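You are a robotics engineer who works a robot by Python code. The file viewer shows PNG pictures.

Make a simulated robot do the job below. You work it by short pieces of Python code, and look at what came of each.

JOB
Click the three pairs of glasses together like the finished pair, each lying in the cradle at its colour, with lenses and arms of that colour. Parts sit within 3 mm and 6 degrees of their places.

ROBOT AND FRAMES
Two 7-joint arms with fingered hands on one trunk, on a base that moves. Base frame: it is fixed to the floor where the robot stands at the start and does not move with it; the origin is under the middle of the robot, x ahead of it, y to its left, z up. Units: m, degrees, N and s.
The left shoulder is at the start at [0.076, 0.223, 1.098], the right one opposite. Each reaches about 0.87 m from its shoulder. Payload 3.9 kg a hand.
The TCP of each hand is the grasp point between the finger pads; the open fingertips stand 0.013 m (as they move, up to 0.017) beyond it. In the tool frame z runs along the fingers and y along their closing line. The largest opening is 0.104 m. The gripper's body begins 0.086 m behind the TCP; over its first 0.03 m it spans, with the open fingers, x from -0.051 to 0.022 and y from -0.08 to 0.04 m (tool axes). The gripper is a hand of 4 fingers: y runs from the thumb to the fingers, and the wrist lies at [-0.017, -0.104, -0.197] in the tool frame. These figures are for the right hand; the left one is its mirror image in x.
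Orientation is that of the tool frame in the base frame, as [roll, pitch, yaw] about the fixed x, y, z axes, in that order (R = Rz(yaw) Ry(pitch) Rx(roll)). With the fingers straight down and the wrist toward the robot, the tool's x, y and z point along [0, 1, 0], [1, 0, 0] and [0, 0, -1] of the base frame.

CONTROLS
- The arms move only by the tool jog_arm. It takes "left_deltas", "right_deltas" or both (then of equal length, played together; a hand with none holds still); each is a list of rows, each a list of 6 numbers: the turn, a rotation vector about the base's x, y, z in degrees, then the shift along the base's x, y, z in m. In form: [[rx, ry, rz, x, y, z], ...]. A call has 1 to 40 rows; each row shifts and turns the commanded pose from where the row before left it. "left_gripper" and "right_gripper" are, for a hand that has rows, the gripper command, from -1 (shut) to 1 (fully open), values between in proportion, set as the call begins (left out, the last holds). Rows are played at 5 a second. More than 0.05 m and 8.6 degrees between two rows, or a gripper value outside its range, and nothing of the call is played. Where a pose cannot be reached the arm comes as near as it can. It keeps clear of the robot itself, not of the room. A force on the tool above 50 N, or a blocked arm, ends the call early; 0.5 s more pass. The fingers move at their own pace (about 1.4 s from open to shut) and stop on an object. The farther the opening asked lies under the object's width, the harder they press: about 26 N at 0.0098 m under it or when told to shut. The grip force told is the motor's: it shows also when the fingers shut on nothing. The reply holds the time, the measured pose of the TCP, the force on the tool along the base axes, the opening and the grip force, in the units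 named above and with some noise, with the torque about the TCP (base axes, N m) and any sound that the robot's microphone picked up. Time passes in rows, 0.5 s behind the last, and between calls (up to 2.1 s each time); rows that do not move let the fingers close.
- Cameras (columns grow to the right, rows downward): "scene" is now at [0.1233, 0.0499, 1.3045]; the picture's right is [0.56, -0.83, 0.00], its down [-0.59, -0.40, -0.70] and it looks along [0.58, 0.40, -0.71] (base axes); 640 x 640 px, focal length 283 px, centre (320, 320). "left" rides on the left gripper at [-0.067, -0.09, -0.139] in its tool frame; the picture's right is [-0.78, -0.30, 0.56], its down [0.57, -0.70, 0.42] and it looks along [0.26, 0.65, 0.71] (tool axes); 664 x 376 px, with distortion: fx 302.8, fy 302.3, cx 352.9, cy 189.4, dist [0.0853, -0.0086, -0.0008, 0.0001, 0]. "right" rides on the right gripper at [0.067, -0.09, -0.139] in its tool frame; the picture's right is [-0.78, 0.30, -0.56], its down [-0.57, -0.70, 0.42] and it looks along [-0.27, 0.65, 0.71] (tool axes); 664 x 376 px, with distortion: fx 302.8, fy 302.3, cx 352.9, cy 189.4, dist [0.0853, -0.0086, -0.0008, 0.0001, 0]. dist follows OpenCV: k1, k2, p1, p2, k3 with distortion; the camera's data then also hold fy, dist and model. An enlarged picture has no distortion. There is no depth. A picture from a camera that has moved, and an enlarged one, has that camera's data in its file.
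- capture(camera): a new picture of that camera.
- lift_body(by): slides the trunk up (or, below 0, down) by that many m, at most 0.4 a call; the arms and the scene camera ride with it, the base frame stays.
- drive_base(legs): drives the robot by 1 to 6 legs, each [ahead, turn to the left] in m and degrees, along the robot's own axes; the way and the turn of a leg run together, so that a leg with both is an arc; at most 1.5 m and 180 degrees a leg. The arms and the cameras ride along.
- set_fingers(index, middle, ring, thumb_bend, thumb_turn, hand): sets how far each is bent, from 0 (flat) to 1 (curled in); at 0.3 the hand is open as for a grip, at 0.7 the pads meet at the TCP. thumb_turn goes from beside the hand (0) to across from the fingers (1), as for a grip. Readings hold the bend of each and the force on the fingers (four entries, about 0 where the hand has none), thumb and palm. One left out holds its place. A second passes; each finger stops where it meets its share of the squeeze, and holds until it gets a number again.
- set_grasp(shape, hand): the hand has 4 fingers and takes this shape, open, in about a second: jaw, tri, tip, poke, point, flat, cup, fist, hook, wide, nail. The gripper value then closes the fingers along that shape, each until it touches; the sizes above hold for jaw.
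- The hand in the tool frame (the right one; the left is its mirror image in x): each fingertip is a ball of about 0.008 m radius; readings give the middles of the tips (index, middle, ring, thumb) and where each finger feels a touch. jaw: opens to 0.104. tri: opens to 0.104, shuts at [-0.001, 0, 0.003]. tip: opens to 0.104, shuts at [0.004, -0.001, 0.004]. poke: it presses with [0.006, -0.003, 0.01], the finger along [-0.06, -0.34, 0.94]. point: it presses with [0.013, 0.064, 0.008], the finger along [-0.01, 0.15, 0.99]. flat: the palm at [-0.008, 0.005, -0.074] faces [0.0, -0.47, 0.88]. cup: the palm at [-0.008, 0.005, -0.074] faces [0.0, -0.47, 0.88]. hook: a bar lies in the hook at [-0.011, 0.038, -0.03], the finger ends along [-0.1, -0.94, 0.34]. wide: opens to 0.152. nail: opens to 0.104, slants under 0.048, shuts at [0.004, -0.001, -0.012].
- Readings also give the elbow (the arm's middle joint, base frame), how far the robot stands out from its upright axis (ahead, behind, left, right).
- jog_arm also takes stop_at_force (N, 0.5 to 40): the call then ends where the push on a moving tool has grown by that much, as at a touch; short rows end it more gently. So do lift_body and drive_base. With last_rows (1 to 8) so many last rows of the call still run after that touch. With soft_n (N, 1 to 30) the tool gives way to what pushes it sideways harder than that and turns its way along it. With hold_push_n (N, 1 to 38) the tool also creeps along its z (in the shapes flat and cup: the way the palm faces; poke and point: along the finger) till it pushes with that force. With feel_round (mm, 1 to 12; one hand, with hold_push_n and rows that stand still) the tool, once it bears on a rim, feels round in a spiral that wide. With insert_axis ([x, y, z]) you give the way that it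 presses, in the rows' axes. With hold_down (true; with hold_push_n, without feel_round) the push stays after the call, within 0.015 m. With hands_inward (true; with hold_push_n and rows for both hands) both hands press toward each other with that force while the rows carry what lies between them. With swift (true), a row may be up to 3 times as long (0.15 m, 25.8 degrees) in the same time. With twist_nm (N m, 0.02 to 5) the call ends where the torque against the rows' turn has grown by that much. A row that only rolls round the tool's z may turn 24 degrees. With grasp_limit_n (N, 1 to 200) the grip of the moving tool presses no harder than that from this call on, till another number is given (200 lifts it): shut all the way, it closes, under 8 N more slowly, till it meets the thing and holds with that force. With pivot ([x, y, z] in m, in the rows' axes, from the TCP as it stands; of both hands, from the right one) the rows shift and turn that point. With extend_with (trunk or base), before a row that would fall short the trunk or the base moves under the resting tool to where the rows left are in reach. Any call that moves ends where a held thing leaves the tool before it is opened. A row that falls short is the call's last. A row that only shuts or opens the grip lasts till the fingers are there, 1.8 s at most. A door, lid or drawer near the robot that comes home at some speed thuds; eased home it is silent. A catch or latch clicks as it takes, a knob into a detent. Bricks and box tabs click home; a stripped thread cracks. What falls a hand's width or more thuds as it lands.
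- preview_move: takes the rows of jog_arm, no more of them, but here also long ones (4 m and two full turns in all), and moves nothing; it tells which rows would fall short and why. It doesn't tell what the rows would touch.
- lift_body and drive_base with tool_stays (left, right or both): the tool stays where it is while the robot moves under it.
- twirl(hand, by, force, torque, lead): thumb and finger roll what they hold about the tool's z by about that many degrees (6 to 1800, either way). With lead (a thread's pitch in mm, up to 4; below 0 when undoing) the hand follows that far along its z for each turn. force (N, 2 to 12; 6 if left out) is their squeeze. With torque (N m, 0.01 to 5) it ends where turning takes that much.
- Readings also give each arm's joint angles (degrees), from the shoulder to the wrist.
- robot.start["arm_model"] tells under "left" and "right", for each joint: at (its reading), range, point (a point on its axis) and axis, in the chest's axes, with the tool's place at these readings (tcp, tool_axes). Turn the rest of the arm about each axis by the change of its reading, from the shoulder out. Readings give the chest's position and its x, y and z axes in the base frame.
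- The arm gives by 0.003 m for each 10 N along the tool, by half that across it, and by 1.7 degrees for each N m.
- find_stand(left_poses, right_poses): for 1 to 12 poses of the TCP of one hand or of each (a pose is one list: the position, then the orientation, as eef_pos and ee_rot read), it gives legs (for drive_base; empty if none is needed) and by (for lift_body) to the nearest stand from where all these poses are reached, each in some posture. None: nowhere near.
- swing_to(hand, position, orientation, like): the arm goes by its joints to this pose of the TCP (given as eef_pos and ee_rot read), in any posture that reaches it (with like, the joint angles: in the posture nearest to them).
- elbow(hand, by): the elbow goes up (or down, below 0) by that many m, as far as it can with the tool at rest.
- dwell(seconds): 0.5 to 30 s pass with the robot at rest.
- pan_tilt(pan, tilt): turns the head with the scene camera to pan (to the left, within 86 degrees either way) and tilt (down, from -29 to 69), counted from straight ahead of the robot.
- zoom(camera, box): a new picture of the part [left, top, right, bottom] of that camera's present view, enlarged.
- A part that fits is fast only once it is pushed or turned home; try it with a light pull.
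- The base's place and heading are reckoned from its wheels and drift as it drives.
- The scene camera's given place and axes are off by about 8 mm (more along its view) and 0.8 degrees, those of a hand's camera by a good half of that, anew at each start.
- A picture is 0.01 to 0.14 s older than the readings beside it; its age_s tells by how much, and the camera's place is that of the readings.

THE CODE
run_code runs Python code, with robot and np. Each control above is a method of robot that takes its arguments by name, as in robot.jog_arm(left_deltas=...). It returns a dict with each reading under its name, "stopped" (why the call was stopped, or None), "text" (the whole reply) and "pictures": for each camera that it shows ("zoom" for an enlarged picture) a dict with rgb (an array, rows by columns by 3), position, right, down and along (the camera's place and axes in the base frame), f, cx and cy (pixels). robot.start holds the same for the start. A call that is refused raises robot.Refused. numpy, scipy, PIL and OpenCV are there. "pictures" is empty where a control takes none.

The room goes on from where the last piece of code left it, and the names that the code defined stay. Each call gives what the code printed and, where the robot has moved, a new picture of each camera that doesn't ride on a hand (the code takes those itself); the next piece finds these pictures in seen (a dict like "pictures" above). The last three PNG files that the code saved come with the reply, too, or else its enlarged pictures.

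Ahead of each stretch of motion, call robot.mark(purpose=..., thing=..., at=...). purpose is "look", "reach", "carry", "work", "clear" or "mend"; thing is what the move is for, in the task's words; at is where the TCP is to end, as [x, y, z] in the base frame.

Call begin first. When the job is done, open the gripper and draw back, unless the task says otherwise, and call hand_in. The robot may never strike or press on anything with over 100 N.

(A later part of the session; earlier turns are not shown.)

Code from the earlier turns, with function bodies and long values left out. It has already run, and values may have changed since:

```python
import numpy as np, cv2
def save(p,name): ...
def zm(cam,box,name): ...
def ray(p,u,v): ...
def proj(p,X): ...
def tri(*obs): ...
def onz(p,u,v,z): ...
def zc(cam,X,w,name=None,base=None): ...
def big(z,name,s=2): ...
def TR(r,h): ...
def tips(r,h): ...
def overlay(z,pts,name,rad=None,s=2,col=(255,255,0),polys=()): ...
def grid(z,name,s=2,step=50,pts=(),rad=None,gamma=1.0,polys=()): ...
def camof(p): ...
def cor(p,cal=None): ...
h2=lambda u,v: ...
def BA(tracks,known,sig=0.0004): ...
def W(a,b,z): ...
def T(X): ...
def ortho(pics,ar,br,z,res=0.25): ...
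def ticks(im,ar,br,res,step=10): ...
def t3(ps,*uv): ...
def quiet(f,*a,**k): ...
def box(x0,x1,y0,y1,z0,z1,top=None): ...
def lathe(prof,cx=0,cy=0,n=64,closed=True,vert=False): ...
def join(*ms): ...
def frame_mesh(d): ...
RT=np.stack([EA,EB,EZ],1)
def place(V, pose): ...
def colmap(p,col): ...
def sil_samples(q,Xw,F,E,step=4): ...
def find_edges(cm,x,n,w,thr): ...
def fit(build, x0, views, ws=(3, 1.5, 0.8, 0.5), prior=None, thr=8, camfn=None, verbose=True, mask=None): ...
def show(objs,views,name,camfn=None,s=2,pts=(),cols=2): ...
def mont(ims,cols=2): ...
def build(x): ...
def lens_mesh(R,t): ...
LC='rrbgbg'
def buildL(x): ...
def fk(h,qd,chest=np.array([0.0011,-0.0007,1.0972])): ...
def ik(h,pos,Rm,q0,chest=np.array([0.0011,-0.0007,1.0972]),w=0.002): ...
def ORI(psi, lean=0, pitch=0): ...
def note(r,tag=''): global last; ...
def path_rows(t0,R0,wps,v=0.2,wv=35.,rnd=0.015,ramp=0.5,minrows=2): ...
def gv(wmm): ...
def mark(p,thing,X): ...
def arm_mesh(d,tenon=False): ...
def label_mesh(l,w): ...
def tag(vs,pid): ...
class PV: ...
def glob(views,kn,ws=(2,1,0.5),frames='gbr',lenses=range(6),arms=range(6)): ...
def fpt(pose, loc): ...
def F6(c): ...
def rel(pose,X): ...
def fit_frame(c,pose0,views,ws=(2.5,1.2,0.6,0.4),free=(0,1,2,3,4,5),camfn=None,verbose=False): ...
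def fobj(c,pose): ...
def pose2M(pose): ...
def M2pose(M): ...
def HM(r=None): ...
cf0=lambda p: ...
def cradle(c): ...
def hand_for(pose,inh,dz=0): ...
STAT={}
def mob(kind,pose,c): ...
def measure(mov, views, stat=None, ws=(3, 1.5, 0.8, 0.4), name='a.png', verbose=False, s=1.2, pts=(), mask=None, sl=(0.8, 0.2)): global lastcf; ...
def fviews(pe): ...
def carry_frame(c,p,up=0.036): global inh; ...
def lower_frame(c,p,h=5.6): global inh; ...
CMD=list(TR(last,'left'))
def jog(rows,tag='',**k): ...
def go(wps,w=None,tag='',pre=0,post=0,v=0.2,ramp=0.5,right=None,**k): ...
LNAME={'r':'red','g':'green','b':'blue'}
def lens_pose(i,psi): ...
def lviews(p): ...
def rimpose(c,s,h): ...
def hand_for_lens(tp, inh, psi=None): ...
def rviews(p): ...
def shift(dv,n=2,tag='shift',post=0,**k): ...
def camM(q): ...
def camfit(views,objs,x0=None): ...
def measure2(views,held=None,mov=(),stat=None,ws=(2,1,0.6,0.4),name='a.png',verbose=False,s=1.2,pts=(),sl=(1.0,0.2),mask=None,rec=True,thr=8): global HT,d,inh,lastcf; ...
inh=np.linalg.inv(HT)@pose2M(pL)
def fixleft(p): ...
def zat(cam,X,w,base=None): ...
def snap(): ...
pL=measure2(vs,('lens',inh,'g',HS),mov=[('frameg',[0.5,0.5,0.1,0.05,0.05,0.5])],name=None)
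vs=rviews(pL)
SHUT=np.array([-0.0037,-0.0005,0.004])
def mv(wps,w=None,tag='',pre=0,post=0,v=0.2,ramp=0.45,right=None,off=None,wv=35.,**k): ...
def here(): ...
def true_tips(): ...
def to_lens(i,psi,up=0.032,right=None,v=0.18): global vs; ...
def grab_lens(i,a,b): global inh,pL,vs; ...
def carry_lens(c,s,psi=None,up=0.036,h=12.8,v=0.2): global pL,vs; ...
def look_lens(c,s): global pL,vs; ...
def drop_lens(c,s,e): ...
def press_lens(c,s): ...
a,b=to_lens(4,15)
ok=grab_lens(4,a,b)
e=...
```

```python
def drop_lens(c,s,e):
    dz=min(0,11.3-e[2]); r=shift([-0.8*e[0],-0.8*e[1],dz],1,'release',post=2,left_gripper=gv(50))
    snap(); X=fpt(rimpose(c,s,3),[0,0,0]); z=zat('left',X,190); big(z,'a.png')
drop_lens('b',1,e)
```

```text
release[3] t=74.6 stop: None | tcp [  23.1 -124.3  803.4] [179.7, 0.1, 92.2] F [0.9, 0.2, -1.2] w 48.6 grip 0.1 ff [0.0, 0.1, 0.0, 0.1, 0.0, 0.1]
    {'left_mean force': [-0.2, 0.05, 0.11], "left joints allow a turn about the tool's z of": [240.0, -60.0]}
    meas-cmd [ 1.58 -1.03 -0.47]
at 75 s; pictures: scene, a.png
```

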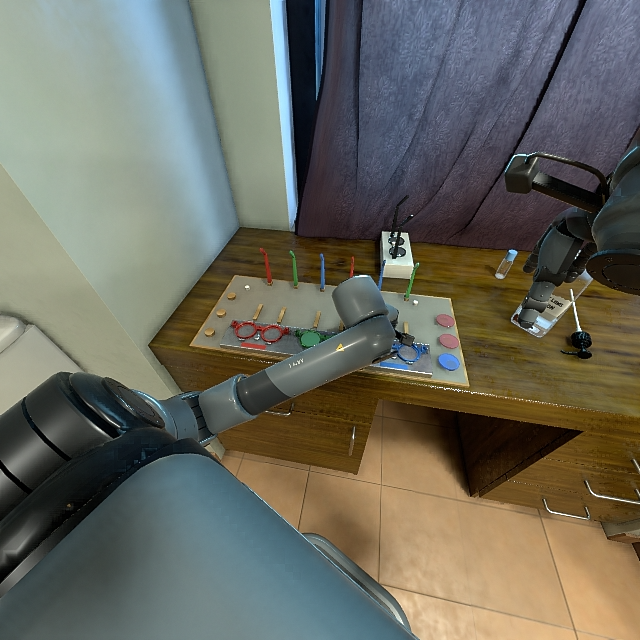

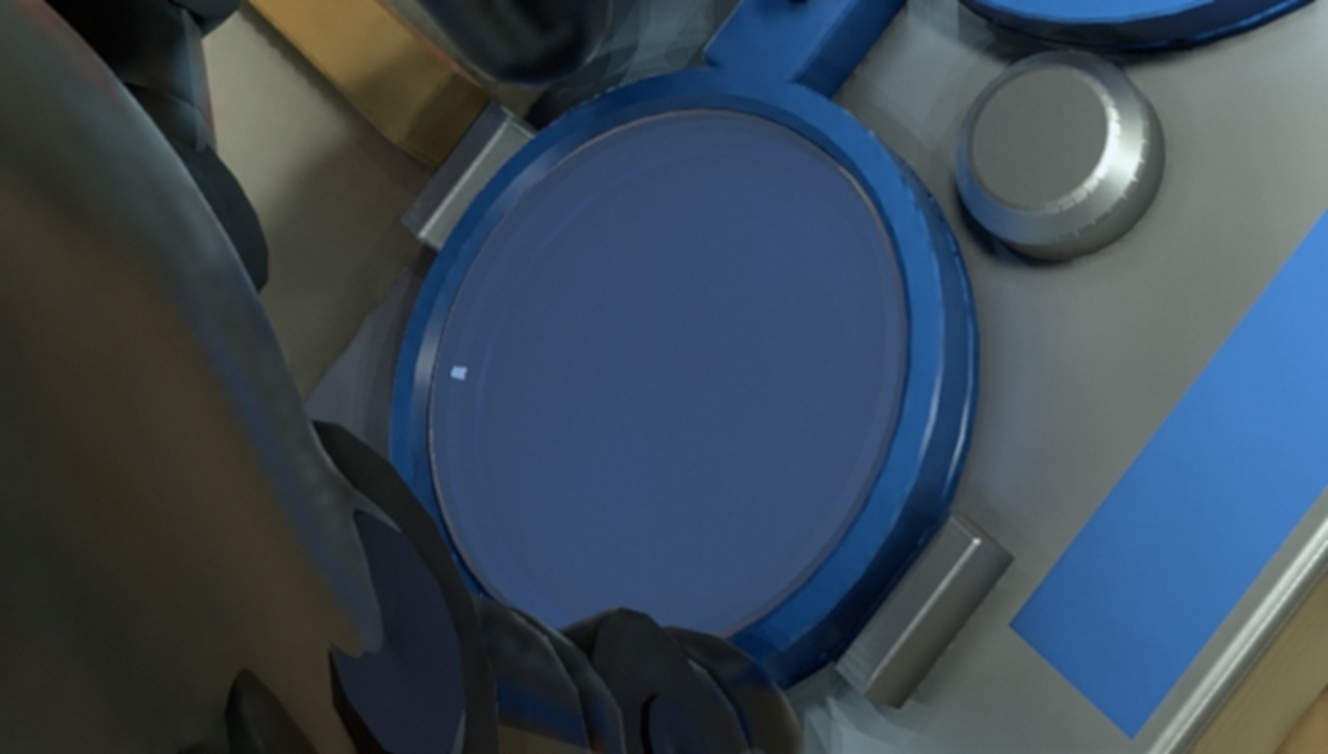

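```python
r=press_lens('b',1)
if r.get('heard')=='snap':
    tR,RR=TR(last,'right'); XR=tR+RT@np.array([-0.02,-0.19,0.0])
    print(robot.preview_move(right_deltas=[[0,0,0,*map(float,XR-tR)]])['text'][:80])
    a,b=to_lens(2,28,right=[(XR,None)],v=0.12); print(last['right_eef_pos'],last['right_joint angles'])
```

```text
raise[2] t=75.4 stop: None | tcp [  18.9 -124.3  810.6] [179.7, 0.1, 92.2] F [0.3, -0.5, 0.5] w 49.2 grip 0.1 ff [0.0, 0.0, 0.0, 0.1, 0.1, 0.0]
    {"left joints allow a turn about the tool's z of": [240.0, -60.0]}
    meas-cmd [ 0.63 -1.08 -1.1 ]
    read-target [-1.07 -0.28 -0.9 ] elbow [-250.  188.  851.] chest z 1.0991 [11.7, 28.9, -25.6, 124.1, 9.1, -89.4, 40.7]
press[9] t=79.3 stop: None | tcp [  15.9 -125.6  803.2] [179.6, 0.3, 92.2] F [-5.7, -3.3, 15.4] w 0.0 grip 15.7 ff [0.1, 0.0, 0.0, 0.1, 26.3, 0.0]
    {'left_touch': [None, None, None, [-0.0004, -0.0081, 0.0077]], "left joints allow a turn about the tool's z of": [240.0, -70.0], 'heard': 'snap'}
    meas-cmd [-2.37 -2.36  7.3 ]
every row is in reach
right fingertips at the last pose, as now bent (base frame
at lens[16] t=82.7 stop: None | tcp [  17.6 -282.8  787. ] [178.8, 0.0, 86.7] F [1.0, -0.3, -1.5] w 54.7 grip 0.1 ff [0.0, 0.1, 0.0, 0.0, 0.0, 0.1]
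    {"left joints allow a turn about the tool's z of": [160.0, -70.0], "right joints allow a turn about the tool's z of": [150.0, -150.0]}
    meas-cmd [ 1.69 -2.77  0.64]
    read-target [-0.01 -1.97  0.84] elbow [-208.   81.  863.] chest z 1.097 [29.4, 16.2, -40.3, 100.9, 4.4, -83.7, 47.2]
true-read [-0.2   1.06 -0.46] true-cam [-0.2   1.06 -0.46] true-cmd [ 1.49 -1.71  0.18] rot [0.06 0.   0.47]
lens2 [  14.16 -283.75  780.59    0.     -0.     -0.  ] moved [ 0.13 -0.3   0.07  0.   -0.   -0.  ]
tips [ 28.0258 -22.1788   2.815 ] [-28.9602  18.0085   2.5095] sideways -1.97 along 0.83
[0.5651, -0.2, 1.0675] [63.9, 76.3, -38.1, 123.6, 71.3, -87.9, 59.3]
at 83 s; pictures: scene, a.png
```

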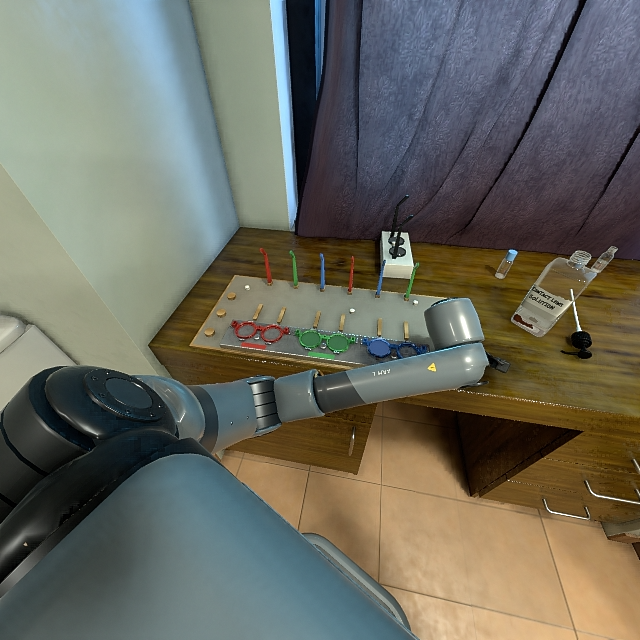

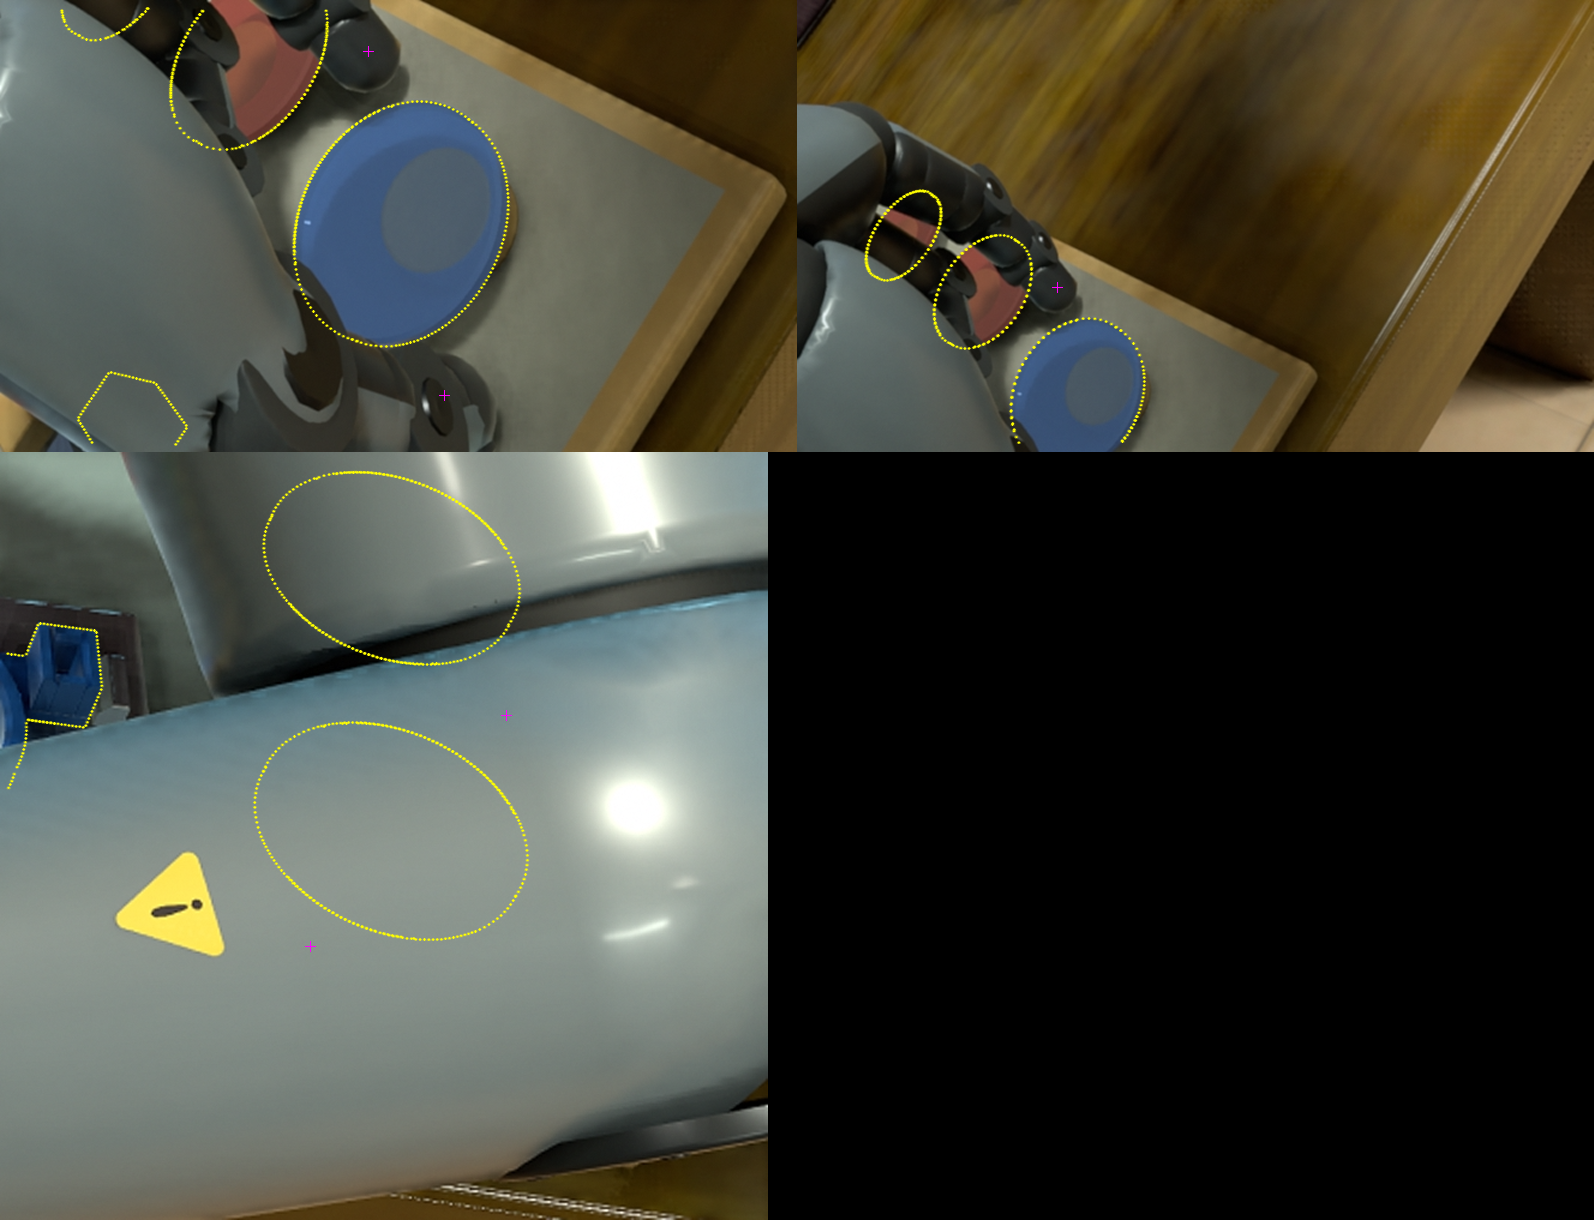

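```python
PINCHL=np.array([-0.0052,-0.002,0.0038])
ok=grab_lens(2,a,b)
if ok: e=carry_lens('b',-1,25,v=0.12)
```

```text
close[5] t=84.2 stop: None | tcp [  17.4 -279.8  784.7] [178.8, 0.0, 86.7] F [0.1, -0.4, 1.5] w 41.7 grip 3.8 ff [3.1, 0.0, 0.0, 0.0, 3.1, 0.0]
    {'left_mean force': [-0.11, 0.03, 0.17], 'left_touch': [[-0.0076, 0.0209, 0.0037], None, None, [-0.0017, -0.022, 0.004]], "left joints allow a turn about the tool's z of": [160.0, -70.0]}
    meas-cmd [ 0.46 -1.28 -0.6 ]
[[-0.0088, 0.0265, 0.004], [0.0117, -0.004, -0.0502], [0.0294, -0.007, -0.0591], [0.0011, -0.0291, 0.0026]]
true-read [-0.01  0.15  0.4 ] true-cam [-0.01  0.15  0.4 ] true-cmd [ 0.45 -1.13 -0.2 ] rot [ 0.01 -0.06  0.41]
lens2 [  20.25 -283.43  774.07    3.22   -3.29   -0.  ] moved [ 6.09  0.32 -6.52  3.22 -3.29  0.  ]
tips [ 17.0171 -15.9763   7.5538] [-27.6088  18.6532   8.3649] sideways -2.19 inh [-1.98  4.04 11.12]
at 84 s; pictures: scene, a.png
```

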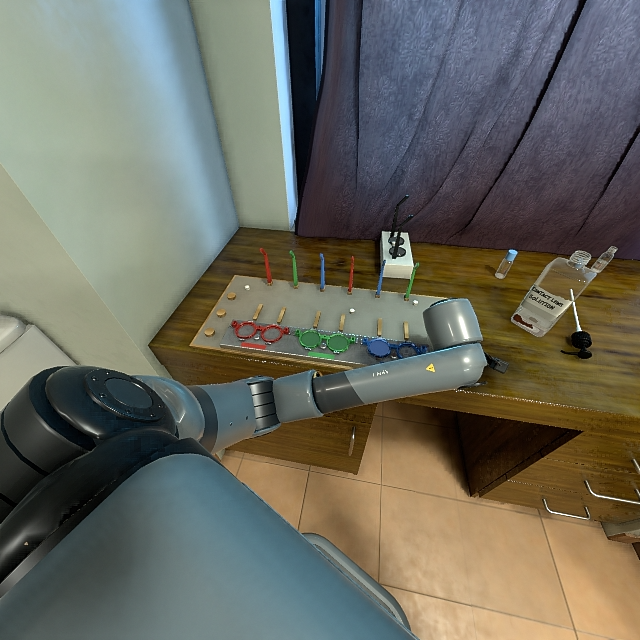

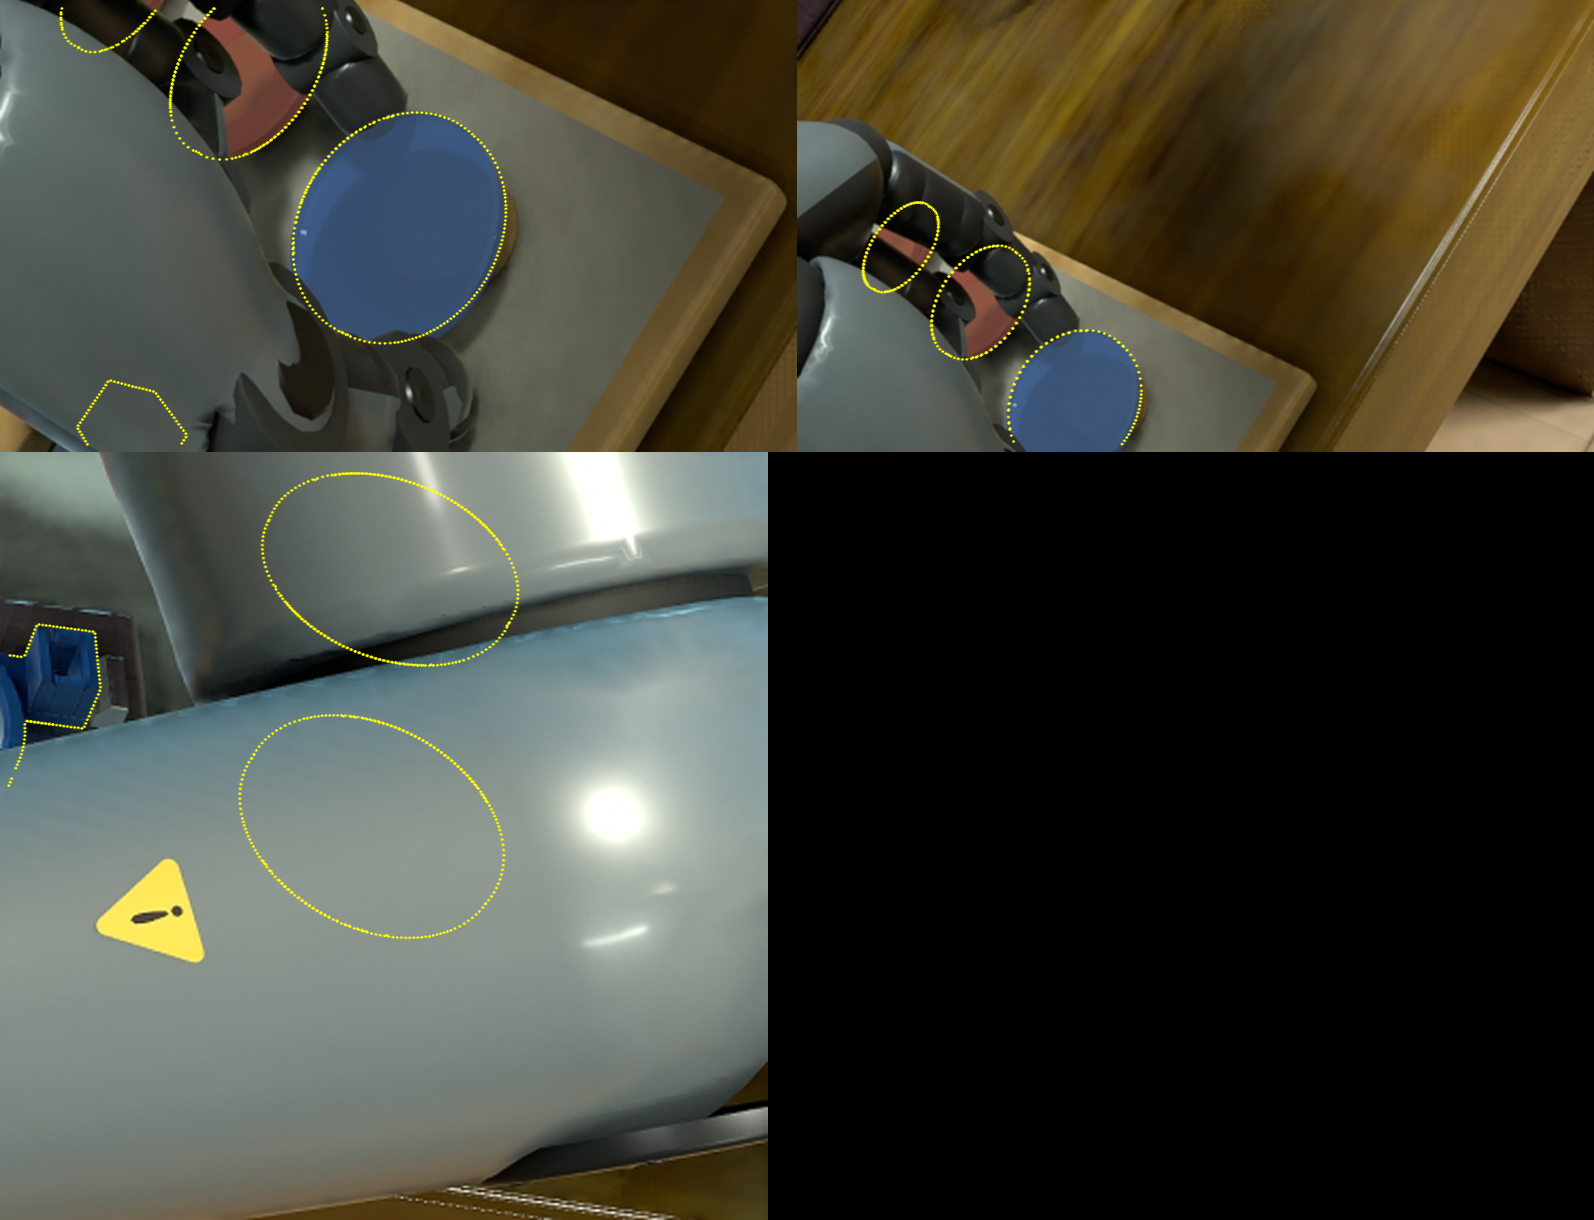

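```python
def refit_lens(k,c,z0):
    global inh,pL
    tc=np.array([last['left_touch'][0],last['left_touch'][3]]).mean(0); X=T(HT[:3,3]+HT[:3,:3]@tc)
    STAT[k]=('lens',np.array([X[0],X[1],z0,0,0,0]),c)
    measure2(vs,mov=[(k,[1.5,1.5,0.1,0.5,0.5,0.01])],ws=(1.5,0.8,0.5,0.4),rec=False); pL=STAT.pop(k)[1]; inh=np.linalg.inv(HT)@pose2M(pL)
    a,b=[rel(pL,true_tips()[k]) for k in (0,3)]; u=(a-b)/np.linalg.norm(a-b); m=(a+b)/2
    print('tips',a,b,'sideways %.2f'%(m[0]*-u[1]+m[1]*u[0]),'inh',np.round(inh[:3,3]*1000,2),'touch mid',tc*1000)
    return -0.5<a[2]<3.6 and -0.5<b[2]<3.6 and 0.036<last['left_gripper_width']<0.046
def grab_lens(i,a,b):
    global vs
    u=(a-b)/np.linalg.norm(a-b); m=(a+b)/2; n=np.array([-u[1],u[0],0]); sw=m@n+0.2
    dv=-sw*n*(abs(sw)>0.5); dz=1.6-m[2]; dv[2]=dz if abs(dz)>0.3 else 0
    r=shift(dv,1,'close',post=4,left_gripper=-1,grasp_limit_n=3.5); print(r['left_fingertips'])
    global HT; HT=HT.copy(); HT[:3,3]+=RT@dv/1000
    snap(); k='lens%d'%i; vs=lviews(STAT[k][1]); return refit_lens(k,LC[i],STAT[k][1][2]+0.1)
ok=refit_lens('lens2','b',780.7)
```

```text
true-read [0.28 0.12 0.13] true-cam [0.28 0.12 0.13] true-cmd [ 0.74 -1.16 -0.47] rot [-0.02 -0.08  0.43]
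lens2 [  14.52 -282.94  780.71    0.11   -0.25   -0.  ] moved [-0.28  0.66  0.01  0.11 -0.25 -0.  ]
tips [ 22.6286 -16.8862   0.6391] [-22.0895  17.6325   0.9356] sideways 0.46 inh [-4.3  -1.38  4.09] touch mid [-4.65 -0.55  3.85]
at 84 s; pictures: a.png
```

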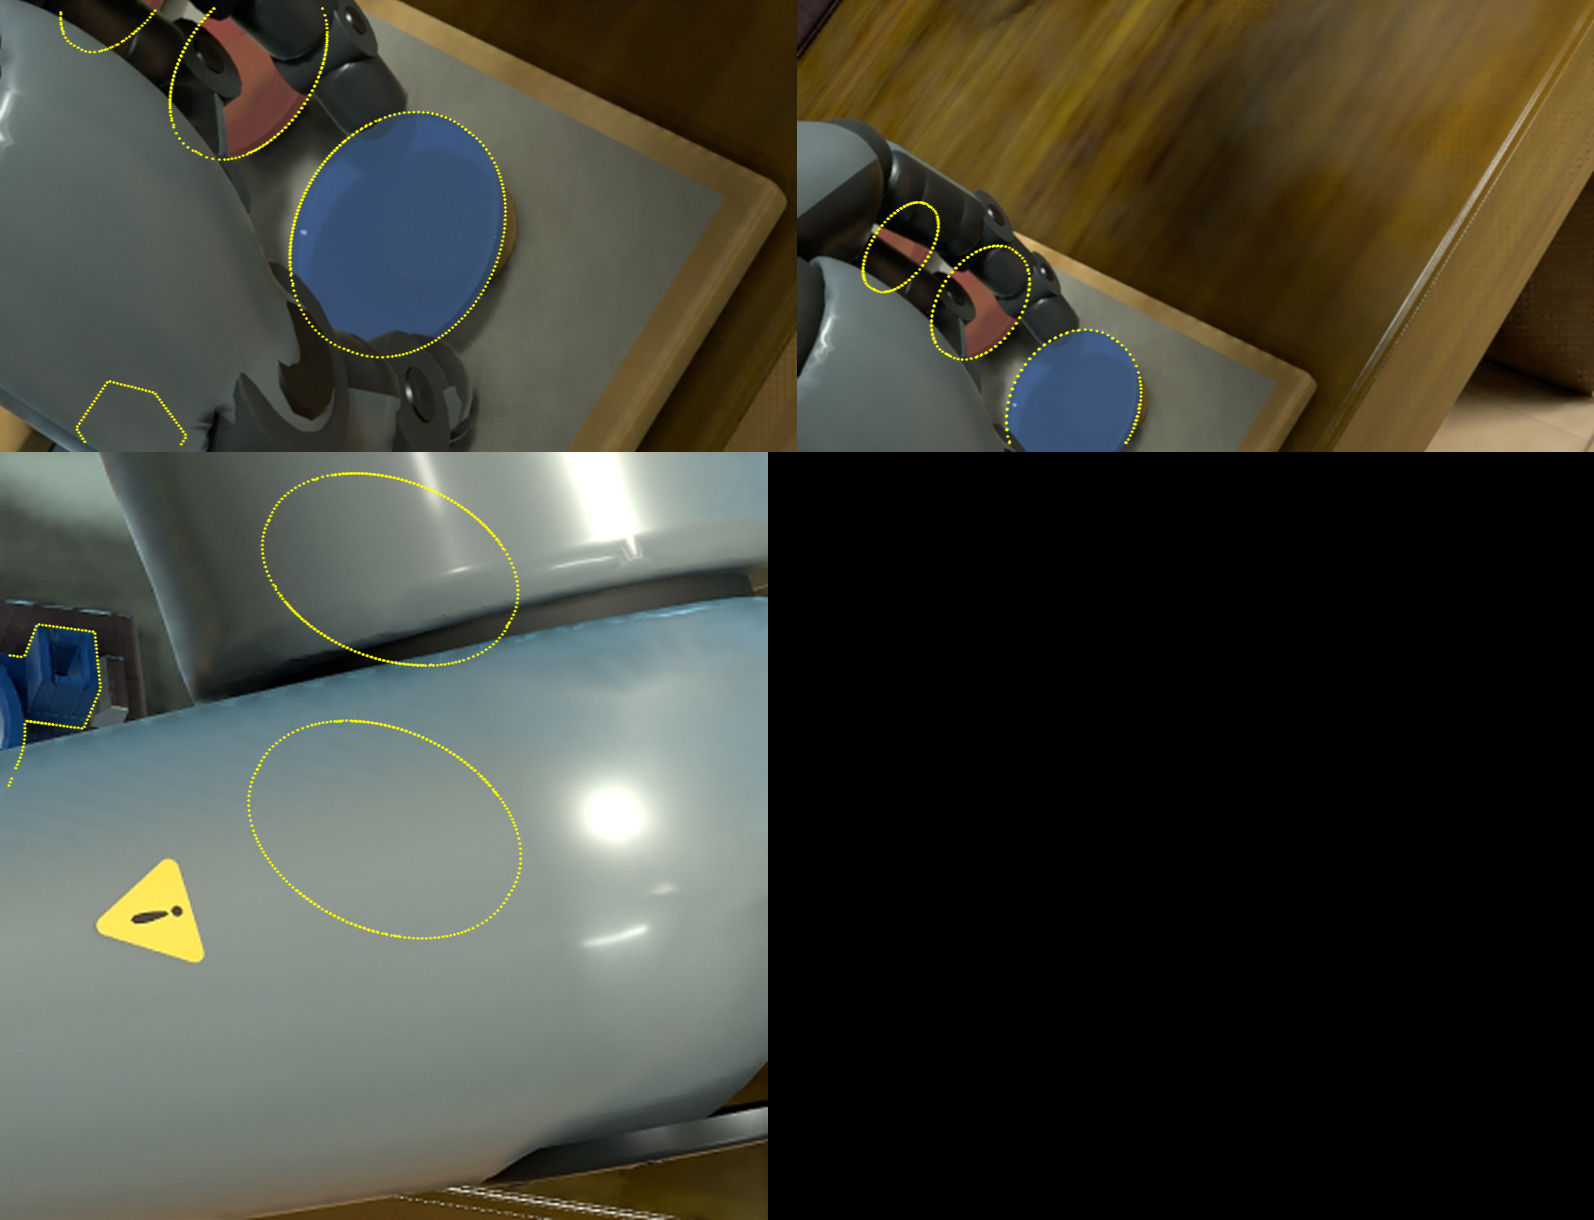

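```python
OFF=np.array([1.1,-1.1,-0.1])
e=carry_lens('b',-1,25,h=13.3,v=0.12)
```

```text
over rim[12] t=86.7 stop: None | tcp [  21.  -189.4  804.7] [178.9, 0.1, 89.4] F [0.2, 0.0, -0.5] w 40.4 grip 3.4 ff [3.3, 0.0, 0.1, 0.0, 3.2, 0.1]
    {'left_touch': [[-0.0082, 0.0216, 0.0038], None, None, [-0.0017, -0.0228, 0.0033]], "left joints allow a turn about the tool's z of": [230.0, -60.0]}
    meas-cmd [ 0.82 -0.74  0.1 ]
    read-target [-0.28  0.36  0.2 ] elbow [-223.  148.  851.] chest z 1.0959 [19.5, 24.8, -32.6, 116.2, 7.1, -87.8, 43.4]
[[-0.0088, 0.0265, 0.004], [0.0111, -0.0045, -0.0531], [0.0302, -0.0056, -0.0596], [-0.0007, -0.0296, 0.0026]]
true-read [-0.7   0.27  0.19] true-cam [-0.7   0.27  0.19] true-cmd [ 0.12 -0.47  0.29] rot [ 0.18 -0.14  0.08]
frameb [  18.53 -160.36  787.11   -0.03   -0.21    0.  ] moved [ 0.28 -0.15  0.02 -0.   -0.01 -0.05]
held [  16.86 -192.81  800.4    -0.14   -0.44    2.65] in-hand change [-0.48 -0.28 -0.37 -0.31 -0.3   0.  ]
lens - rim [-1.67  0.49 13.3  -0.14 -0.44  2.65]
at 87 s; pictures: scene, a.png
```

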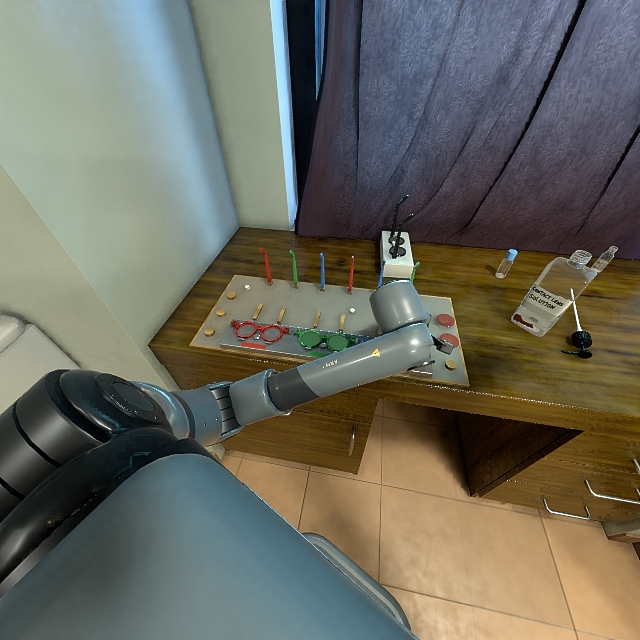

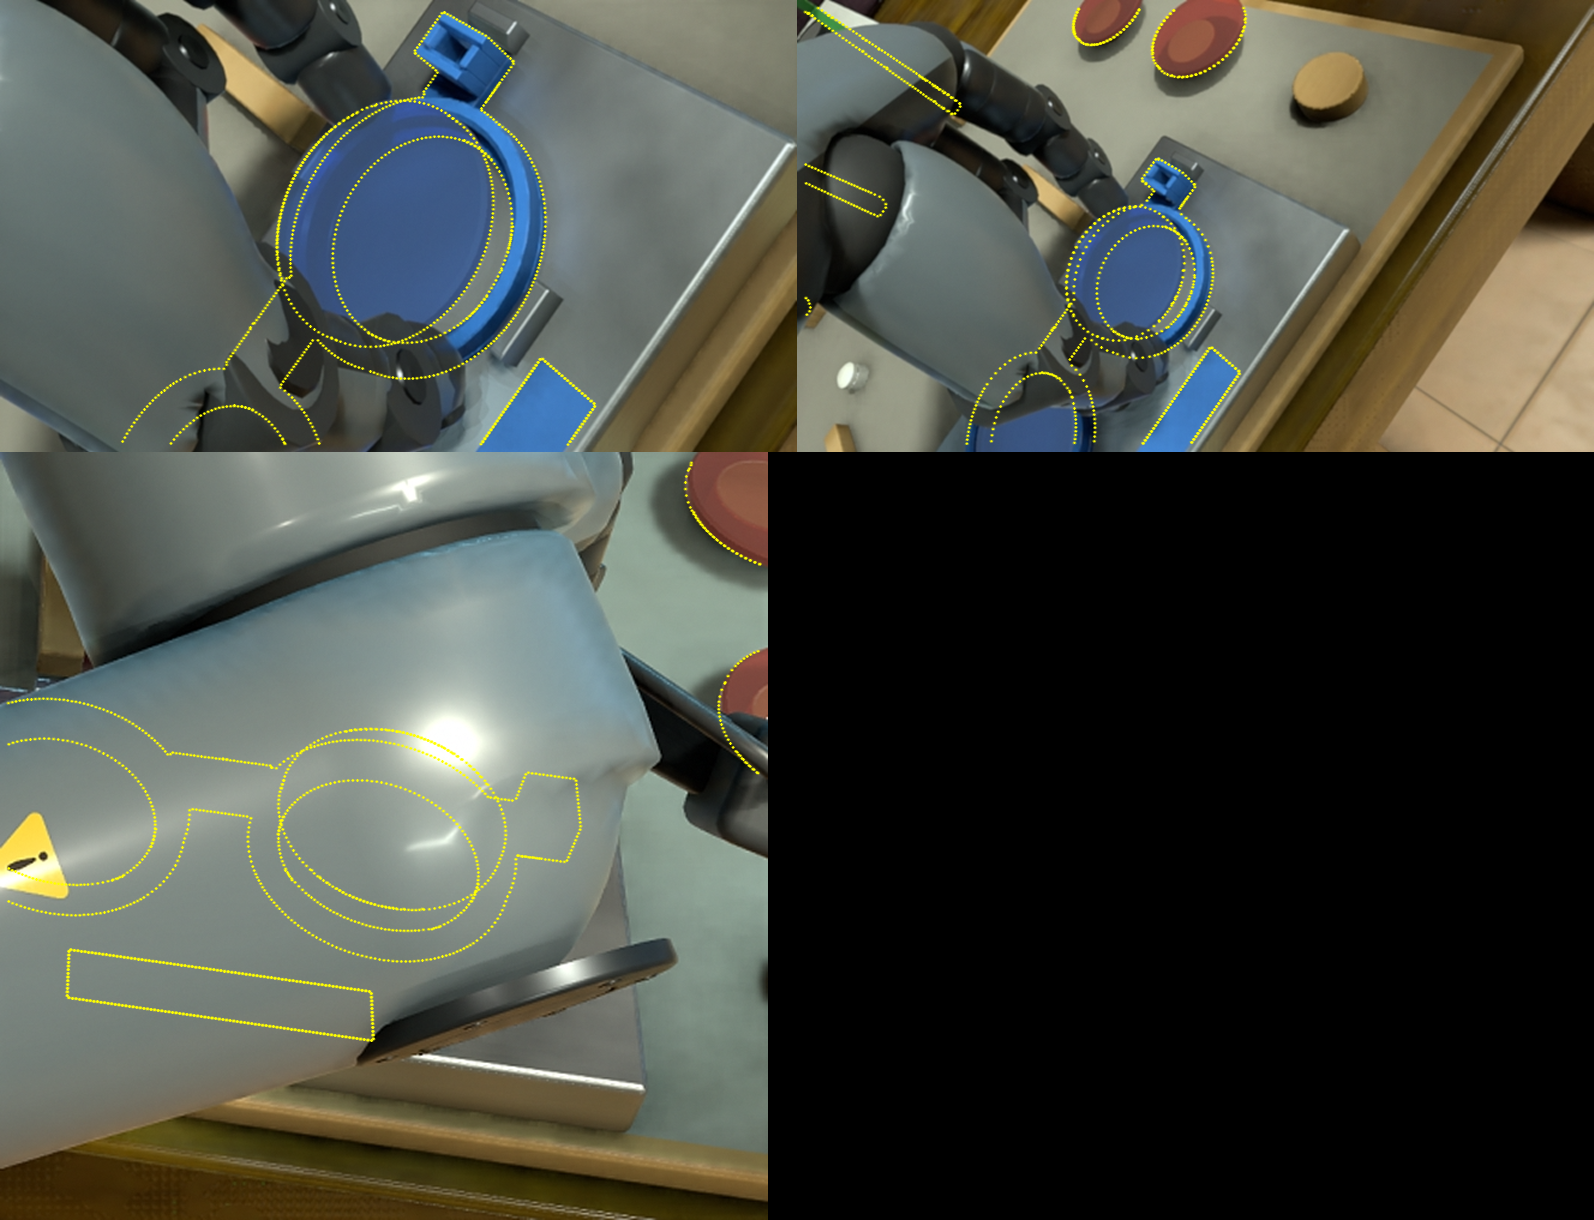

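```python
r=shift([-e[0],-e[1],-1.2],1,'centre',post=0); e=look_lens('b',-1)
if np.hypot(e[0],e[1])<1.1: drop_lens('b',-1,e-[0,0,0.6,0,0,0])
```

```text
centre[1] t=87.2 stop: None | tcp [  23.3 -191.1  803.4] [178.9, 0.1, 89.4] F [-0.5, 0.3, -0.3] w 40.4 grip 4.0 ff [3.1, 0.0, 0.0, 0.0, 3.7, 0.0]
    {'left_touch': [[-0.0074, 0.0207, 0.0041], None, None, [-0.0027, -0.0238, 0.0037]], "left joints allow a turn about the tool's z of": [230.0, -60.0]}
    meas-cmd [ 1.45 -1.95  0.  ]
true-read [-0.78  0.96  0.38] true-cam [-0.78  0.96  0.38] true-cmd [ 0.67 -0.99  0.38] rot [ 0.22 -0.14  0.06]
frameb [  18.65 -160.37  787.13   -0.04   -0.21   -0.07] moved [ 0.12 -0.01  0.02 -0.   -0.   -0.07]
held [  19.06 -193.91  799.26   -0.47   -0.67    2.63] in-hand change [-0.01 -0.1  -0.02 -0.38 -0.23 -0.  ]
lens - rim [ 0.45 -0.61 12.16 -0.47 -0.67  2.63]
release[3] t=88.6 stop: None | tcp [  23.3 -191.   803.3] [178.9, 0.1, 89.4] F [-0.3, 0.3, -0.1] w 49.8 grip 0.0 ff [0.1, 0.0, 0.0, 0.1, 0.0, 0.0]
    {'left_mean force': [0.01, -0.03, -0.22], "left joints allow a turn about the tool's z of": [230.0, -60.0]}
    meas-cmd [ 1.76 -2.3   0.16]
at 89 s; pictures: scene, a.png
```

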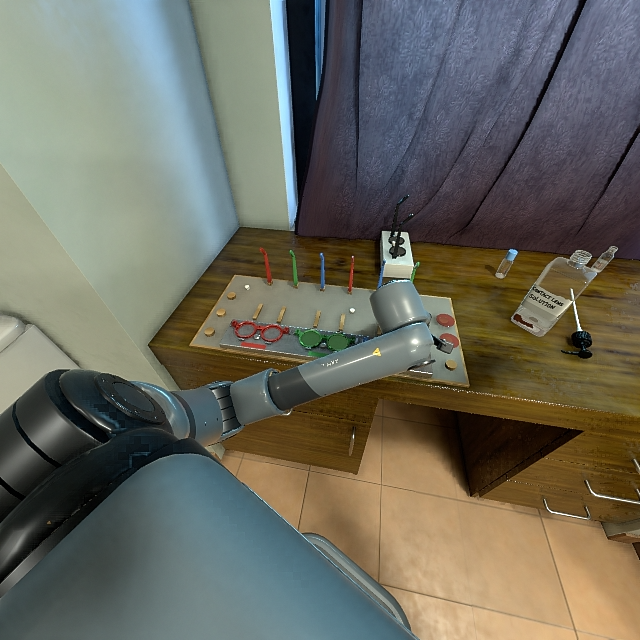

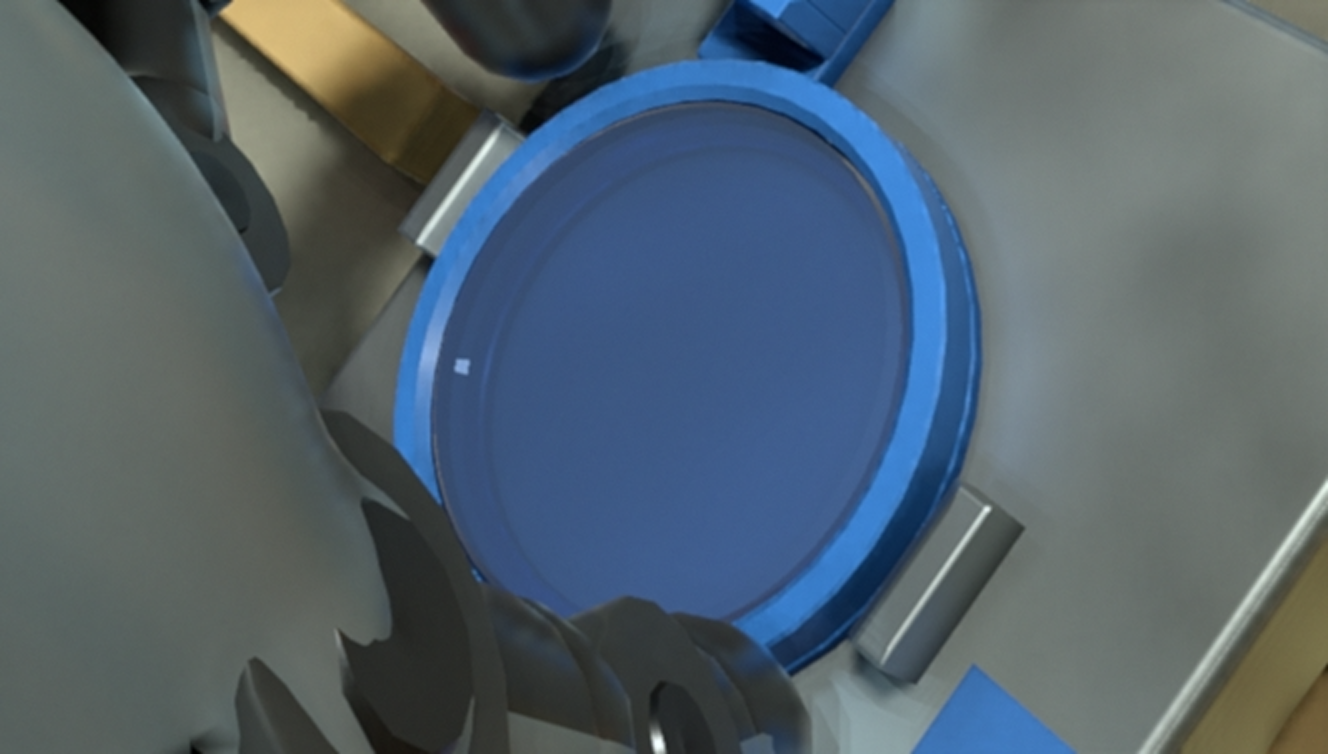

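```python
r=press_lens('b',-1)
if r.get('heard')=='snap':
    a,b=to_lens(1,22,v=0.14)
    ok=grab_lens(1,a,b)
    if ok:
        OFF=np.array([1.7,-1.0,-0.1]); e=carry_lens('r',1,22)
```

```text
raise[2] t=89.4 stop: None | tcp [  21.3 -191.1  811.4] [178.8, 0.1, 89.4] F [0.2, -0.5, 0.2] w 50.2 grip 0.1 ff [0.0, 0.0, 0.0, 0.0, 0.0, 0.1]
    {"left joints allow a turn about the tool's z of": [230.0, -60.0]}
    meas-cmd [ 1.92 -2.14 -0.2 ]
    read-target [ 0.82 -1.04 -0.1 ] elbow [-221.  145.  857.] chest z 1.0959 [20.2, 24.5, -32.3, 116.6, 7.4, -88.8, 43.3]
press[9] t=93.7 stop: None | tcp [  18.4 -192.1  803.2] [178.5, 0.5, 89.3] F [-5.0, -2.6, 13.8] w 0.0 grip 14.8 ff [0.0, 0.0, 0.0, 0.0, 25.8, 0.0]
    {'left_touch': [None, None, None, [-0.0014, -0.0059, 0.0078]], "left joints allow a turn about the tool's z of": [230.0, -60.0], 'heard': 'snap'}
    meas-cmd [-0.95 -3.15  7.4 ]
at lens[13] t=96.6 stop: None | tcp [  80.1 -287.2  785. ] [178.7, 0.2, 92.2] F [0.4, -0.3, -0.1] w 56.1 grip 0.1 ff [0.0, 0.0, 0.1, 0.0, 0.0, 0.1]
    {"left joints allow a turn about the tool's z of": [120.0, -90.0]}
    meas-cmd [ 1.01 -0.59 -1.26]
    read-target [-0.09  0.51 -1.16] elbow [-181.   58.  884.] chest z 1.097 [36.4, 15.1, -37.2, 88.2, 6.4, -79.8, 48.8]
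true-read [-0.15 -0.11  0.66] true-cam [-0.15 -0.11  0.66] true-cmd [ 0.87 -0.7  -0.6 ] rot [-0.19 -0.05 -0.11]
lens1 [  76.68 -291.72  780.44   -0.      0.      0.  ] moved [ 0.21  0.1  -0.08 -0.    0.    0.  ]
tips [ 30.6897 -17.6492   1.7302] [-30.7789  18.6566   1.4697] sideways 0.41 along -0.29
close[5] t=98.4 stop: None | tcp [  80.1 -287.3  785.2] [178.7, 0.2, 92.2] F [-0.7, -0.4, 0.3] w 40.8 grip 3.7 ff [2.9, 0.1, 0.1, 0.0, 2.9, 0.0]
    {'left_mean force': [0.14, -0.22, 0.11], 'left_touch': [[-0.0086, 0.0206, 0.0048], None, None, [-0.001, -0.0242, 0.0027]], "left joints allow a turn about the tool's z of": [120.0, -90.0]}
    meas-cmd [ 1.28 -0.16 -1.06]
[[-0.0098, 0.026, 0.0045], [0.0113, -0.0038, -0.0519], [0.0301, -0.0058, -0.06], [-0.0001, -0.0311, 0.0029]]
true-read [ 0.49 -0.18  0.17] true-cam [ 0.49 -0.18  0.17] true-cmd [ 1.78 -0.34 -0.89] rot [-0.22 -0.04 -0.11]
lens1 [  76.   -290.99  780.54   -0.11   -0.49    0.  ] moved [-0.25  0.67  0.01 -0.11 -0.49  0.  ]
tips [ 25.0527 -15.4124   0.7161] [-24.2123  15.0751   1.4478] sideways 0.08 inh [-4.95 -3.02  4.78] touch mid [-4.8  -1.8   3.75]
over rim[21] t=102.7 stop: None | tcp [ 22.5 199.1 803.7] [179.1, 0.1, 92.7] F [0.6, 0.1, 0.0] w 40.6 grip 3.2 ff [2.8, 0.0, 0.0, 0.0, 2.7, 0.1]
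    {'left_touch': [[-0.0078, 0.02, 0.0036], None, None, [-0.0021, -0.0235, 0.0039]], "left joints allow a turn about the tool's z of": [200.0, -240.0]}
    meas-cmd [ 1.21 -1.13 -1.09]
    read-target [-0.49 -0.13 -0.99] elbow [-400.  312.  892.] chest z 1.0972 [-25.9, 36.7, 26.5, 130.5, 46.4, -73.9, 3.0]
[[-0.0098, 0.026, 0.0045], [0.0113, -0.0038, -0.0519], [0.0301, -0.0058, -0.06], [-0.0001, -0.0311, 0.0029]]
true-read [-0.18  0.11  0.71] true-cam [-0.18  0.11  0.71] true-cmd [ 1.04 -1.02 -0.39] rot [ 0.17 -0.14  0.28]
framer [ 18.51 162.81 787.15  -0.06  -0.19   0.26] moved [-0.    0.05 -0.02  0.01 -0.    0.08]
held [ 17.73 195.65 799.39  -0.06  -0.59   0.38] in-hand change [-0.04 -0.02 -0.2  -0.23 -0.45  0.  ]
lens - rim [-0.63 -0.09 12.29 -0.06 -0.59  0.38]
at 103 s; pictures: scene, a.png
```

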